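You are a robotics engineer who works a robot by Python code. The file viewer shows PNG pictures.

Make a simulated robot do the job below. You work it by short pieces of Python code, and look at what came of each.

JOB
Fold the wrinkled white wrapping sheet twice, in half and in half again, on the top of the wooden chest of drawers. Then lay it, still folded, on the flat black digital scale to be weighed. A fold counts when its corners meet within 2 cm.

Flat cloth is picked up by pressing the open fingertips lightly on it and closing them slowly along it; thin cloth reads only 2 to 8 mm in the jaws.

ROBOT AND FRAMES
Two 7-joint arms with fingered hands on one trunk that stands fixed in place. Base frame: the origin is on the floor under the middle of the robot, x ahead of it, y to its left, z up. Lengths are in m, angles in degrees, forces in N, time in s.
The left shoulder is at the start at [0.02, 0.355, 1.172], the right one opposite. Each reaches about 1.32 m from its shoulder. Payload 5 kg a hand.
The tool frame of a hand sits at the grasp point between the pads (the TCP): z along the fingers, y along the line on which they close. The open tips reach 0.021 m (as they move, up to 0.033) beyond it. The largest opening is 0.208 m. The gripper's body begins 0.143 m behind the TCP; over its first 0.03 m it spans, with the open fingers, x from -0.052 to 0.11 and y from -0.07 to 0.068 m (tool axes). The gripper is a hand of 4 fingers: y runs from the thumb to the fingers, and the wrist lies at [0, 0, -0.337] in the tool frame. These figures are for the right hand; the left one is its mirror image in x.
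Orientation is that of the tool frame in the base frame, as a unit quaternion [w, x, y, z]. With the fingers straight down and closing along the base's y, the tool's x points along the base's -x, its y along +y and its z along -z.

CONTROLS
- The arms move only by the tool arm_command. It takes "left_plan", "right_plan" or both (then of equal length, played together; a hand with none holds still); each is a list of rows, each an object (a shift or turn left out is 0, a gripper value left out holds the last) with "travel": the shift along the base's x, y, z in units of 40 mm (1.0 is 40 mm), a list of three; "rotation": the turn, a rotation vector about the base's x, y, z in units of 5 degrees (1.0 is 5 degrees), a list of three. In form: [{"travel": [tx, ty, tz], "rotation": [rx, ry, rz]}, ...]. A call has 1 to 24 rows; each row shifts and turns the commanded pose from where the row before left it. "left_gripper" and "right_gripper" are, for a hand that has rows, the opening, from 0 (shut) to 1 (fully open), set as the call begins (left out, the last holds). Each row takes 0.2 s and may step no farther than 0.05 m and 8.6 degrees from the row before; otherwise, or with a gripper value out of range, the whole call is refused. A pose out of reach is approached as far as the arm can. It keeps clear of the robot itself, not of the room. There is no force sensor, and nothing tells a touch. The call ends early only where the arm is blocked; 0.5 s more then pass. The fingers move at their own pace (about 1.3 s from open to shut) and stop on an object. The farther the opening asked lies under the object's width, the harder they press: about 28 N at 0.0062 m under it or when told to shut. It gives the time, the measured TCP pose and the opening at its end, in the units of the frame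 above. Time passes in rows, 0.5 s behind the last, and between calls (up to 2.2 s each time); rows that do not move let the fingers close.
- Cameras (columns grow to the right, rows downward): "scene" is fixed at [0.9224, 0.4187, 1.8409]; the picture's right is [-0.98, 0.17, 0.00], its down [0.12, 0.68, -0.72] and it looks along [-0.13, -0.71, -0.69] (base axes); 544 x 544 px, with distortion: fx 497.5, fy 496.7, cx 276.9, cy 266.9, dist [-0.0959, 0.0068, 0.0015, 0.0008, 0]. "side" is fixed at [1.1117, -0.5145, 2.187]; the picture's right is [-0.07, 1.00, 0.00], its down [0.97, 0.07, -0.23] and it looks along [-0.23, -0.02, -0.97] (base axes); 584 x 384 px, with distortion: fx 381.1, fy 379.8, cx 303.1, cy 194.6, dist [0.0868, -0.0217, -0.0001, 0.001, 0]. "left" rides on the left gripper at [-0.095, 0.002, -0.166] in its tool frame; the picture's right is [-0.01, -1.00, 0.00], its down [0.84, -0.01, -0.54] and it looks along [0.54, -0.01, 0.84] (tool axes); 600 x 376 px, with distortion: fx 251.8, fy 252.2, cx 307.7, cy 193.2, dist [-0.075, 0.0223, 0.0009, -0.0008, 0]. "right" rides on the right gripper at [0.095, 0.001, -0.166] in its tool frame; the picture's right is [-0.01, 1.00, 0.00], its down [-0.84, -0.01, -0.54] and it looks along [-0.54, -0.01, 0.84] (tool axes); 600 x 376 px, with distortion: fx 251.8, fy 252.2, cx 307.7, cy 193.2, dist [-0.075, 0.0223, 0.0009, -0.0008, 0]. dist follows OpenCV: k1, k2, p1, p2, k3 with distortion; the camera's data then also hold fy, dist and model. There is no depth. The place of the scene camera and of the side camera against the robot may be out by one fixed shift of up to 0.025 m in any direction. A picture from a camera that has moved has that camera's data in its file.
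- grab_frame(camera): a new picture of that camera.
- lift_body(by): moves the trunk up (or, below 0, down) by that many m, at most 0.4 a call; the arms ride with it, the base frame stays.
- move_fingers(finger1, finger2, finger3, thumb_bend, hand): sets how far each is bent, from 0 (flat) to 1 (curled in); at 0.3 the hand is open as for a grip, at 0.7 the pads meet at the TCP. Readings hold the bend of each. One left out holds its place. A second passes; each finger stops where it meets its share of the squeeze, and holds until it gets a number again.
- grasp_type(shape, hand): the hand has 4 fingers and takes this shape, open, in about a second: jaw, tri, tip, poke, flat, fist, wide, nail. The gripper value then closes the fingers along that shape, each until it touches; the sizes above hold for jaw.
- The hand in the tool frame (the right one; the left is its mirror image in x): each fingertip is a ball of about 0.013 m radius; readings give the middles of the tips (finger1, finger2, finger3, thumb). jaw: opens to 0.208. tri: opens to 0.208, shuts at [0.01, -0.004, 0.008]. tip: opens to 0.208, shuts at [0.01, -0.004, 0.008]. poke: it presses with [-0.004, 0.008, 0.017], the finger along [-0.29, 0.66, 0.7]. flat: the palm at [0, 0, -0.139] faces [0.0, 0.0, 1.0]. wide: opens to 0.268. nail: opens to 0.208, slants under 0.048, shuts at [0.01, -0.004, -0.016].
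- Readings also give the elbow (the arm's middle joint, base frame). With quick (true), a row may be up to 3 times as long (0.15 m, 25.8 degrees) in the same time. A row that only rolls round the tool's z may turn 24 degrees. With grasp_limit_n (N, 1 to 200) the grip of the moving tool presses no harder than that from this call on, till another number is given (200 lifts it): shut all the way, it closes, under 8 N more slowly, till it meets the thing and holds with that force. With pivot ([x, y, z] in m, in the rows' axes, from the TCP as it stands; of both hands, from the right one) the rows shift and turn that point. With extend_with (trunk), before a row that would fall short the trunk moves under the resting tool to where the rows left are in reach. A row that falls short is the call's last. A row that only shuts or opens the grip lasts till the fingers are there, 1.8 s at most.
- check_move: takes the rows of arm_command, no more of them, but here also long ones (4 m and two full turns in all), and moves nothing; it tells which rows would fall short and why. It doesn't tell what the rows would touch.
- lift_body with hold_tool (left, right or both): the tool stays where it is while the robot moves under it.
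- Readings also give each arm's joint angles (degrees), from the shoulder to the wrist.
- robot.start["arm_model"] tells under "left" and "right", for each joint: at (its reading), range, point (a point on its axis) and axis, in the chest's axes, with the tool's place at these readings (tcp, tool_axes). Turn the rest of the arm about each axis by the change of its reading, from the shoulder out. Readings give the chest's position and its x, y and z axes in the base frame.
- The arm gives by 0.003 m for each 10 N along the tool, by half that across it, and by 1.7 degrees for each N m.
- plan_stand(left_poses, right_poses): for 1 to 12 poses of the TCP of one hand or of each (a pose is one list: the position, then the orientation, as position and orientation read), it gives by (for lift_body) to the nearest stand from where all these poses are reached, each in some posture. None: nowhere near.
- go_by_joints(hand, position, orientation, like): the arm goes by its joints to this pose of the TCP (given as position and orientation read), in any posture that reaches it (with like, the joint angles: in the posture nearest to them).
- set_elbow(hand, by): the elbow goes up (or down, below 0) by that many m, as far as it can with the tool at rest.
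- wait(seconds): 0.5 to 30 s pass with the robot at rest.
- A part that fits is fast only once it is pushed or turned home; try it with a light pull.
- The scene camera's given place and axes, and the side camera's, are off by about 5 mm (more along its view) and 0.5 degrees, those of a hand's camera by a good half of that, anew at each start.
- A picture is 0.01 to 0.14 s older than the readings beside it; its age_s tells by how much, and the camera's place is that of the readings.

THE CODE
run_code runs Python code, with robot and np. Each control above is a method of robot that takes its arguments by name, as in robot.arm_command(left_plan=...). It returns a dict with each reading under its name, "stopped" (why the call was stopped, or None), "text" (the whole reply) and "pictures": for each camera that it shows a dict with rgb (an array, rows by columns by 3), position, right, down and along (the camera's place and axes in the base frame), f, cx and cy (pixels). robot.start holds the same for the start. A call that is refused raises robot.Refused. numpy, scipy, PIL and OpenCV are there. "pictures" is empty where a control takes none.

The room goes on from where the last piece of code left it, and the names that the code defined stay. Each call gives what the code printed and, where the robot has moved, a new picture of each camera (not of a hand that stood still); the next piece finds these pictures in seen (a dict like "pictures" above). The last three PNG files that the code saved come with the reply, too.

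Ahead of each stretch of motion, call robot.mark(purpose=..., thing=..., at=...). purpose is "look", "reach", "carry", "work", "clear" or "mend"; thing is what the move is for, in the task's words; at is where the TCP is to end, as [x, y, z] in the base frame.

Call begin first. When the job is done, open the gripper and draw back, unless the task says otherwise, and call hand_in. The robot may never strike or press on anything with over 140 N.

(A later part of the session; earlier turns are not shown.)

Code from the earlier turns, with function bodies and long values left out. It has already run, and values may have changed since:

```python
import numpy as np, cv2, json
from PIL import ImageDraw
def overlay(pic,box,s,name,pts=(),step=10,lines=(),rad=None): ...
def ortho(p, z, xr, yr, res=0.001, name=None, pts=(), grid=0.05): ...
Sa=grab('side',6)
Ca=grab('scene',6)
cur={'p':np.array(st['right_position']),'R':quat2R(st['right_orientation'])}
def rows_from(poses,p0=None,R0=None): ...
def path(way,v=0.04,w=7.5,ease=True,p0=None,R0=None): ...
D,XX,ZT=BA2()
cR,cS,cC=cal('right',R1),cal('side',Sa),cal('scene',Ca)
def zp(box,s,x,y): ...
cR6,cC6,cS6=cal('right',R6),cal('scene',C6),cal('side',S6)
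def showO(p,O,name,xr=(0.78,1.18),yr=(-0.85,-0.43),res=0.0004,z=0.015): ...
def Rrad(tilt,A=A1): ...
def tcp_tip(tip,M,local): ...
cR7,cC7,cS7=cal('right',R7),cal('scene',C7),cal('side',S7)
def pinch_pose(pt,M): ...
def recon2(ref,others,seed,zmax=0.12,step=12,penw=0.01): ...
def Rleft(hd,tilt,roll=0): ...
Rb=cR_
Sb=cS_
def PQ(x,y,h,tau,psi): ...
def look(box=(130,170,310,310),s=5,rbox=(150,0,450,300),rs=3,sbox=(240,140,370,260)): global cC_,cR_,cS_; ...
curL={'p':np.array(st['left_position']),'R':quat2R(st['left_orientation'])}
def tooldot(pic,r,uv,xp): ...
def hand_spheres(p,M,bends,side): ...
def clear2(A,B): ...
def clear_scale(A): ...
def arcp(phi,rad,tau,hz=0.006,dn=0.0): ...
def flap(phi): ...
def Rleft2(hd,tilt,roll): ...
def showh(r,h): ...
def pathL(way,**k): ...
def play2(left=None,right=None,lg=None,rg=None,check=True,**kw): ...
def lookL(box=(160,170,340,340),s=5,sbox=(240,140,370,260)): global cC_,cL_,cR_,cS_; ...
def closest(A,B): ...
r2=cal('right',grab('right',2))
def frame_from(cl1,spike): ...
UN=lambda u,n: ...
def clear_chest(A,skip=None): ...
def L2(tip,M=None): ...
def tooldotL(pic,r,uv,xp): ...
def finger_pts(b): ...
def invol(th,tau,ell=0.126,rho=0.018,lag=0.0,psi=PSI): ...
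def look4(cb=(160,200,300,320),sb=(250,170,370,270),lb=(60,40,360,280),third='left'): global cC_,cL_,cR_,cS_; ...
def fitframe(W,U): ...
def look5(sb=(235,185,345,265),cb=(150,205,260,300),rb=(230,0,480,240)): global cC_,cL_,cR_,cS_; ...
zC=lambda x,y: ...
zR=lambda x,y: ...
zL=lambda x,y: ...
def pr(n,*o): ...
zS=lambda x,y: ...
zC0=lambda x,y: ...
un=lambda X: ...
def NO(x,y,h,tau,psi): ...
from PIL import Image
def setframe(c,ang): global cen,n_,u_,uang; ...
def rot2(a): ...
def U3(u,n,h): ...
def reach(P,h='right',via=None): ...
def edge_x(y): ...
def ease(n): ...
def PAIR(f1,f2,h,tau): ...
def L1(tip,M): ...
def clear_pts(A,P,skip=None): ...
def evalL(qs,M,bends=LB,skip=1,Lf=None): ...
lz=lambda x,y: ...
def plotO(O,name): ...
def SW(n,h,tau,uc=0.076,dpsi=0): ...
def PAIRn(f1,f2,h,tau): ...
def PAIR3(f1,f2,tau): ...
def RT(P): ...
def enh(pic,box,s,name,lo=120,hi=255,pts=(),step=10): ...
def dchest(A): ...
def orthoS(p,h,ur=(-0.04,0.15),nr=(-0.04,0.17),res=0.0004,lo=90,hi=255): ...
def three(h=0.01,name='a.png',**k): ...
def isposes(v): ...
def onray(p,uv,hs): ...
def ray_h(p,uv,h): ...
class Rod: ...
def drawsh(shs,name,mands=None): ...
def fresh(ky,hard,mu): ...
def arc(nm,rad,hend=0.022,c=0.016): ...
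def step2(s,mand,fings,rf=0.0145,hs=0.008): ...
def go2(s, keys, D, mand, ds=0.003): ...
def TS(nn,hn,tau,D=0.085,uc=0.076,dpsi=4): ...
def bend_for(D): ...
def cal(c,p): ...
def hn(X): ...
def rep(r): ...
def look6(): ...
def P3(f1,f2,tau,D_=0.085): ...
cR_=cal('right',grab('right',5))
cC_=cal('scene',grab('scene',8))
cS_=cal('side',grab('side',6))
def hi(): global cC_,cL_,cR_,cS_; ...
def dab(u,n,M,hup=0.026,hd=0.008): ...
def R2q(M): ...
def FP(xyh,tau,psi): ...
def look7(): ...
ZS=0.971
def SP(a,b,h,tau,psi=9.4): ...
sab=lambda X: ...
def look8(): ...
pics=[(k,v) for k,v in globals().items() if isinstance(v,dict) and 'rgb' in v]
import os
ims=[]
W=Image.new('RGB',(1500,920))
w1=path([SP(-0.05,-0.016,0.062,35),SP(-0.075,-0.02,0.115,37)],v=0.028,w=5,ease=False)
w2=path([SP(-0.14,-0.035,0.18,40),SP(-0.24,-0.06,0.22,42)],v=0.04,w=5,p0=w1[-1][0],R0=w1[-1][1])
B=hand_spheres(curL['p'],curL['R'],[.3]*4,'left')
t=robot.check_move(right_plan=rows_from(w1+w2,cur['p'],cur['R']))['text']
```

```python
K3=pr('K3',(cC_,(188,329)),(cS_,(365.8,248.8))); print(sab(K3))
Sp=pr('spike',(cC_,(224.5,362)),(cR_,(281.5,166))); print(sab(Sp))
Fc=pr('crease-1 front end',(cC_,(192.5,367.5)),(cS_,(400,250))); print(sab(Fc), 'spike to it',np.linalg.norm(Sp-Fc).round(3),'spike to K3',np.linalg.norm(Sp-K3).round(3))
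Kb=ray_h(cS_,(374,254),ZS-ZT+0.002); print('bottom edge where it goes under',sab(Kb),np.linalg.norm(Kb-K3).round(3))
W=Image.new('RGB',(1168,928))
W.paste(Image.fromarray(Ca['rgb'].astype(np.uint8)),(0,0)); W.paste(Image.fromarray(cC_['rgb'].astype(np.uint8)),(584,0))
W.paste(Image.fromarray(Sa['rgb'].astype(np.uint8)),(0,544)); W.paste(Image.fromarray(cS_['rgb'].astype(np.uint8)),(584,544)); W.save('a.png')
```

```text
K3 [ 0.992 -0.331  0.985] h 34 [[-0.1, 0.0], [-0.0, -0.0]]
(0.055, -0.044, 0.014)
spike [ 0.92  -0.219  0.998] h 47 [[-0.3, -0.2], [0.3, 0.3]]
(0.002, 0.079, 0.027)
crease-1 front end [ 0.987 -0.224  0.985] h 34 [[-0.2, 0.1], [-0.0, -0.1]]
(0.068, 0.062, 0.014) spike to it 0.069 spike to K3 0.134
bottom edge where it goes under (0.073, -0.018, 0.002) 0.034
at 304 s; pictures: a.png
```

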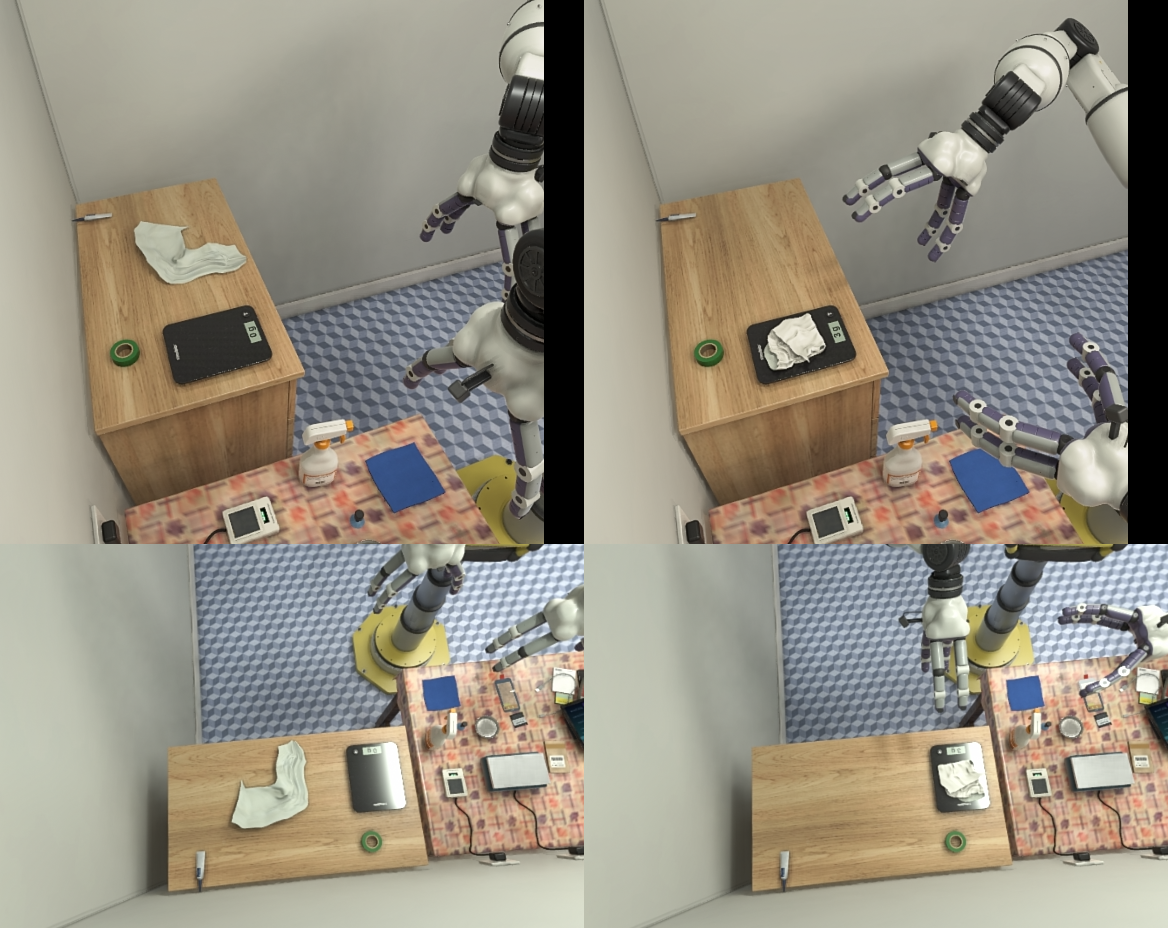

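Request:
hand_in()

```text
Handed in.
```

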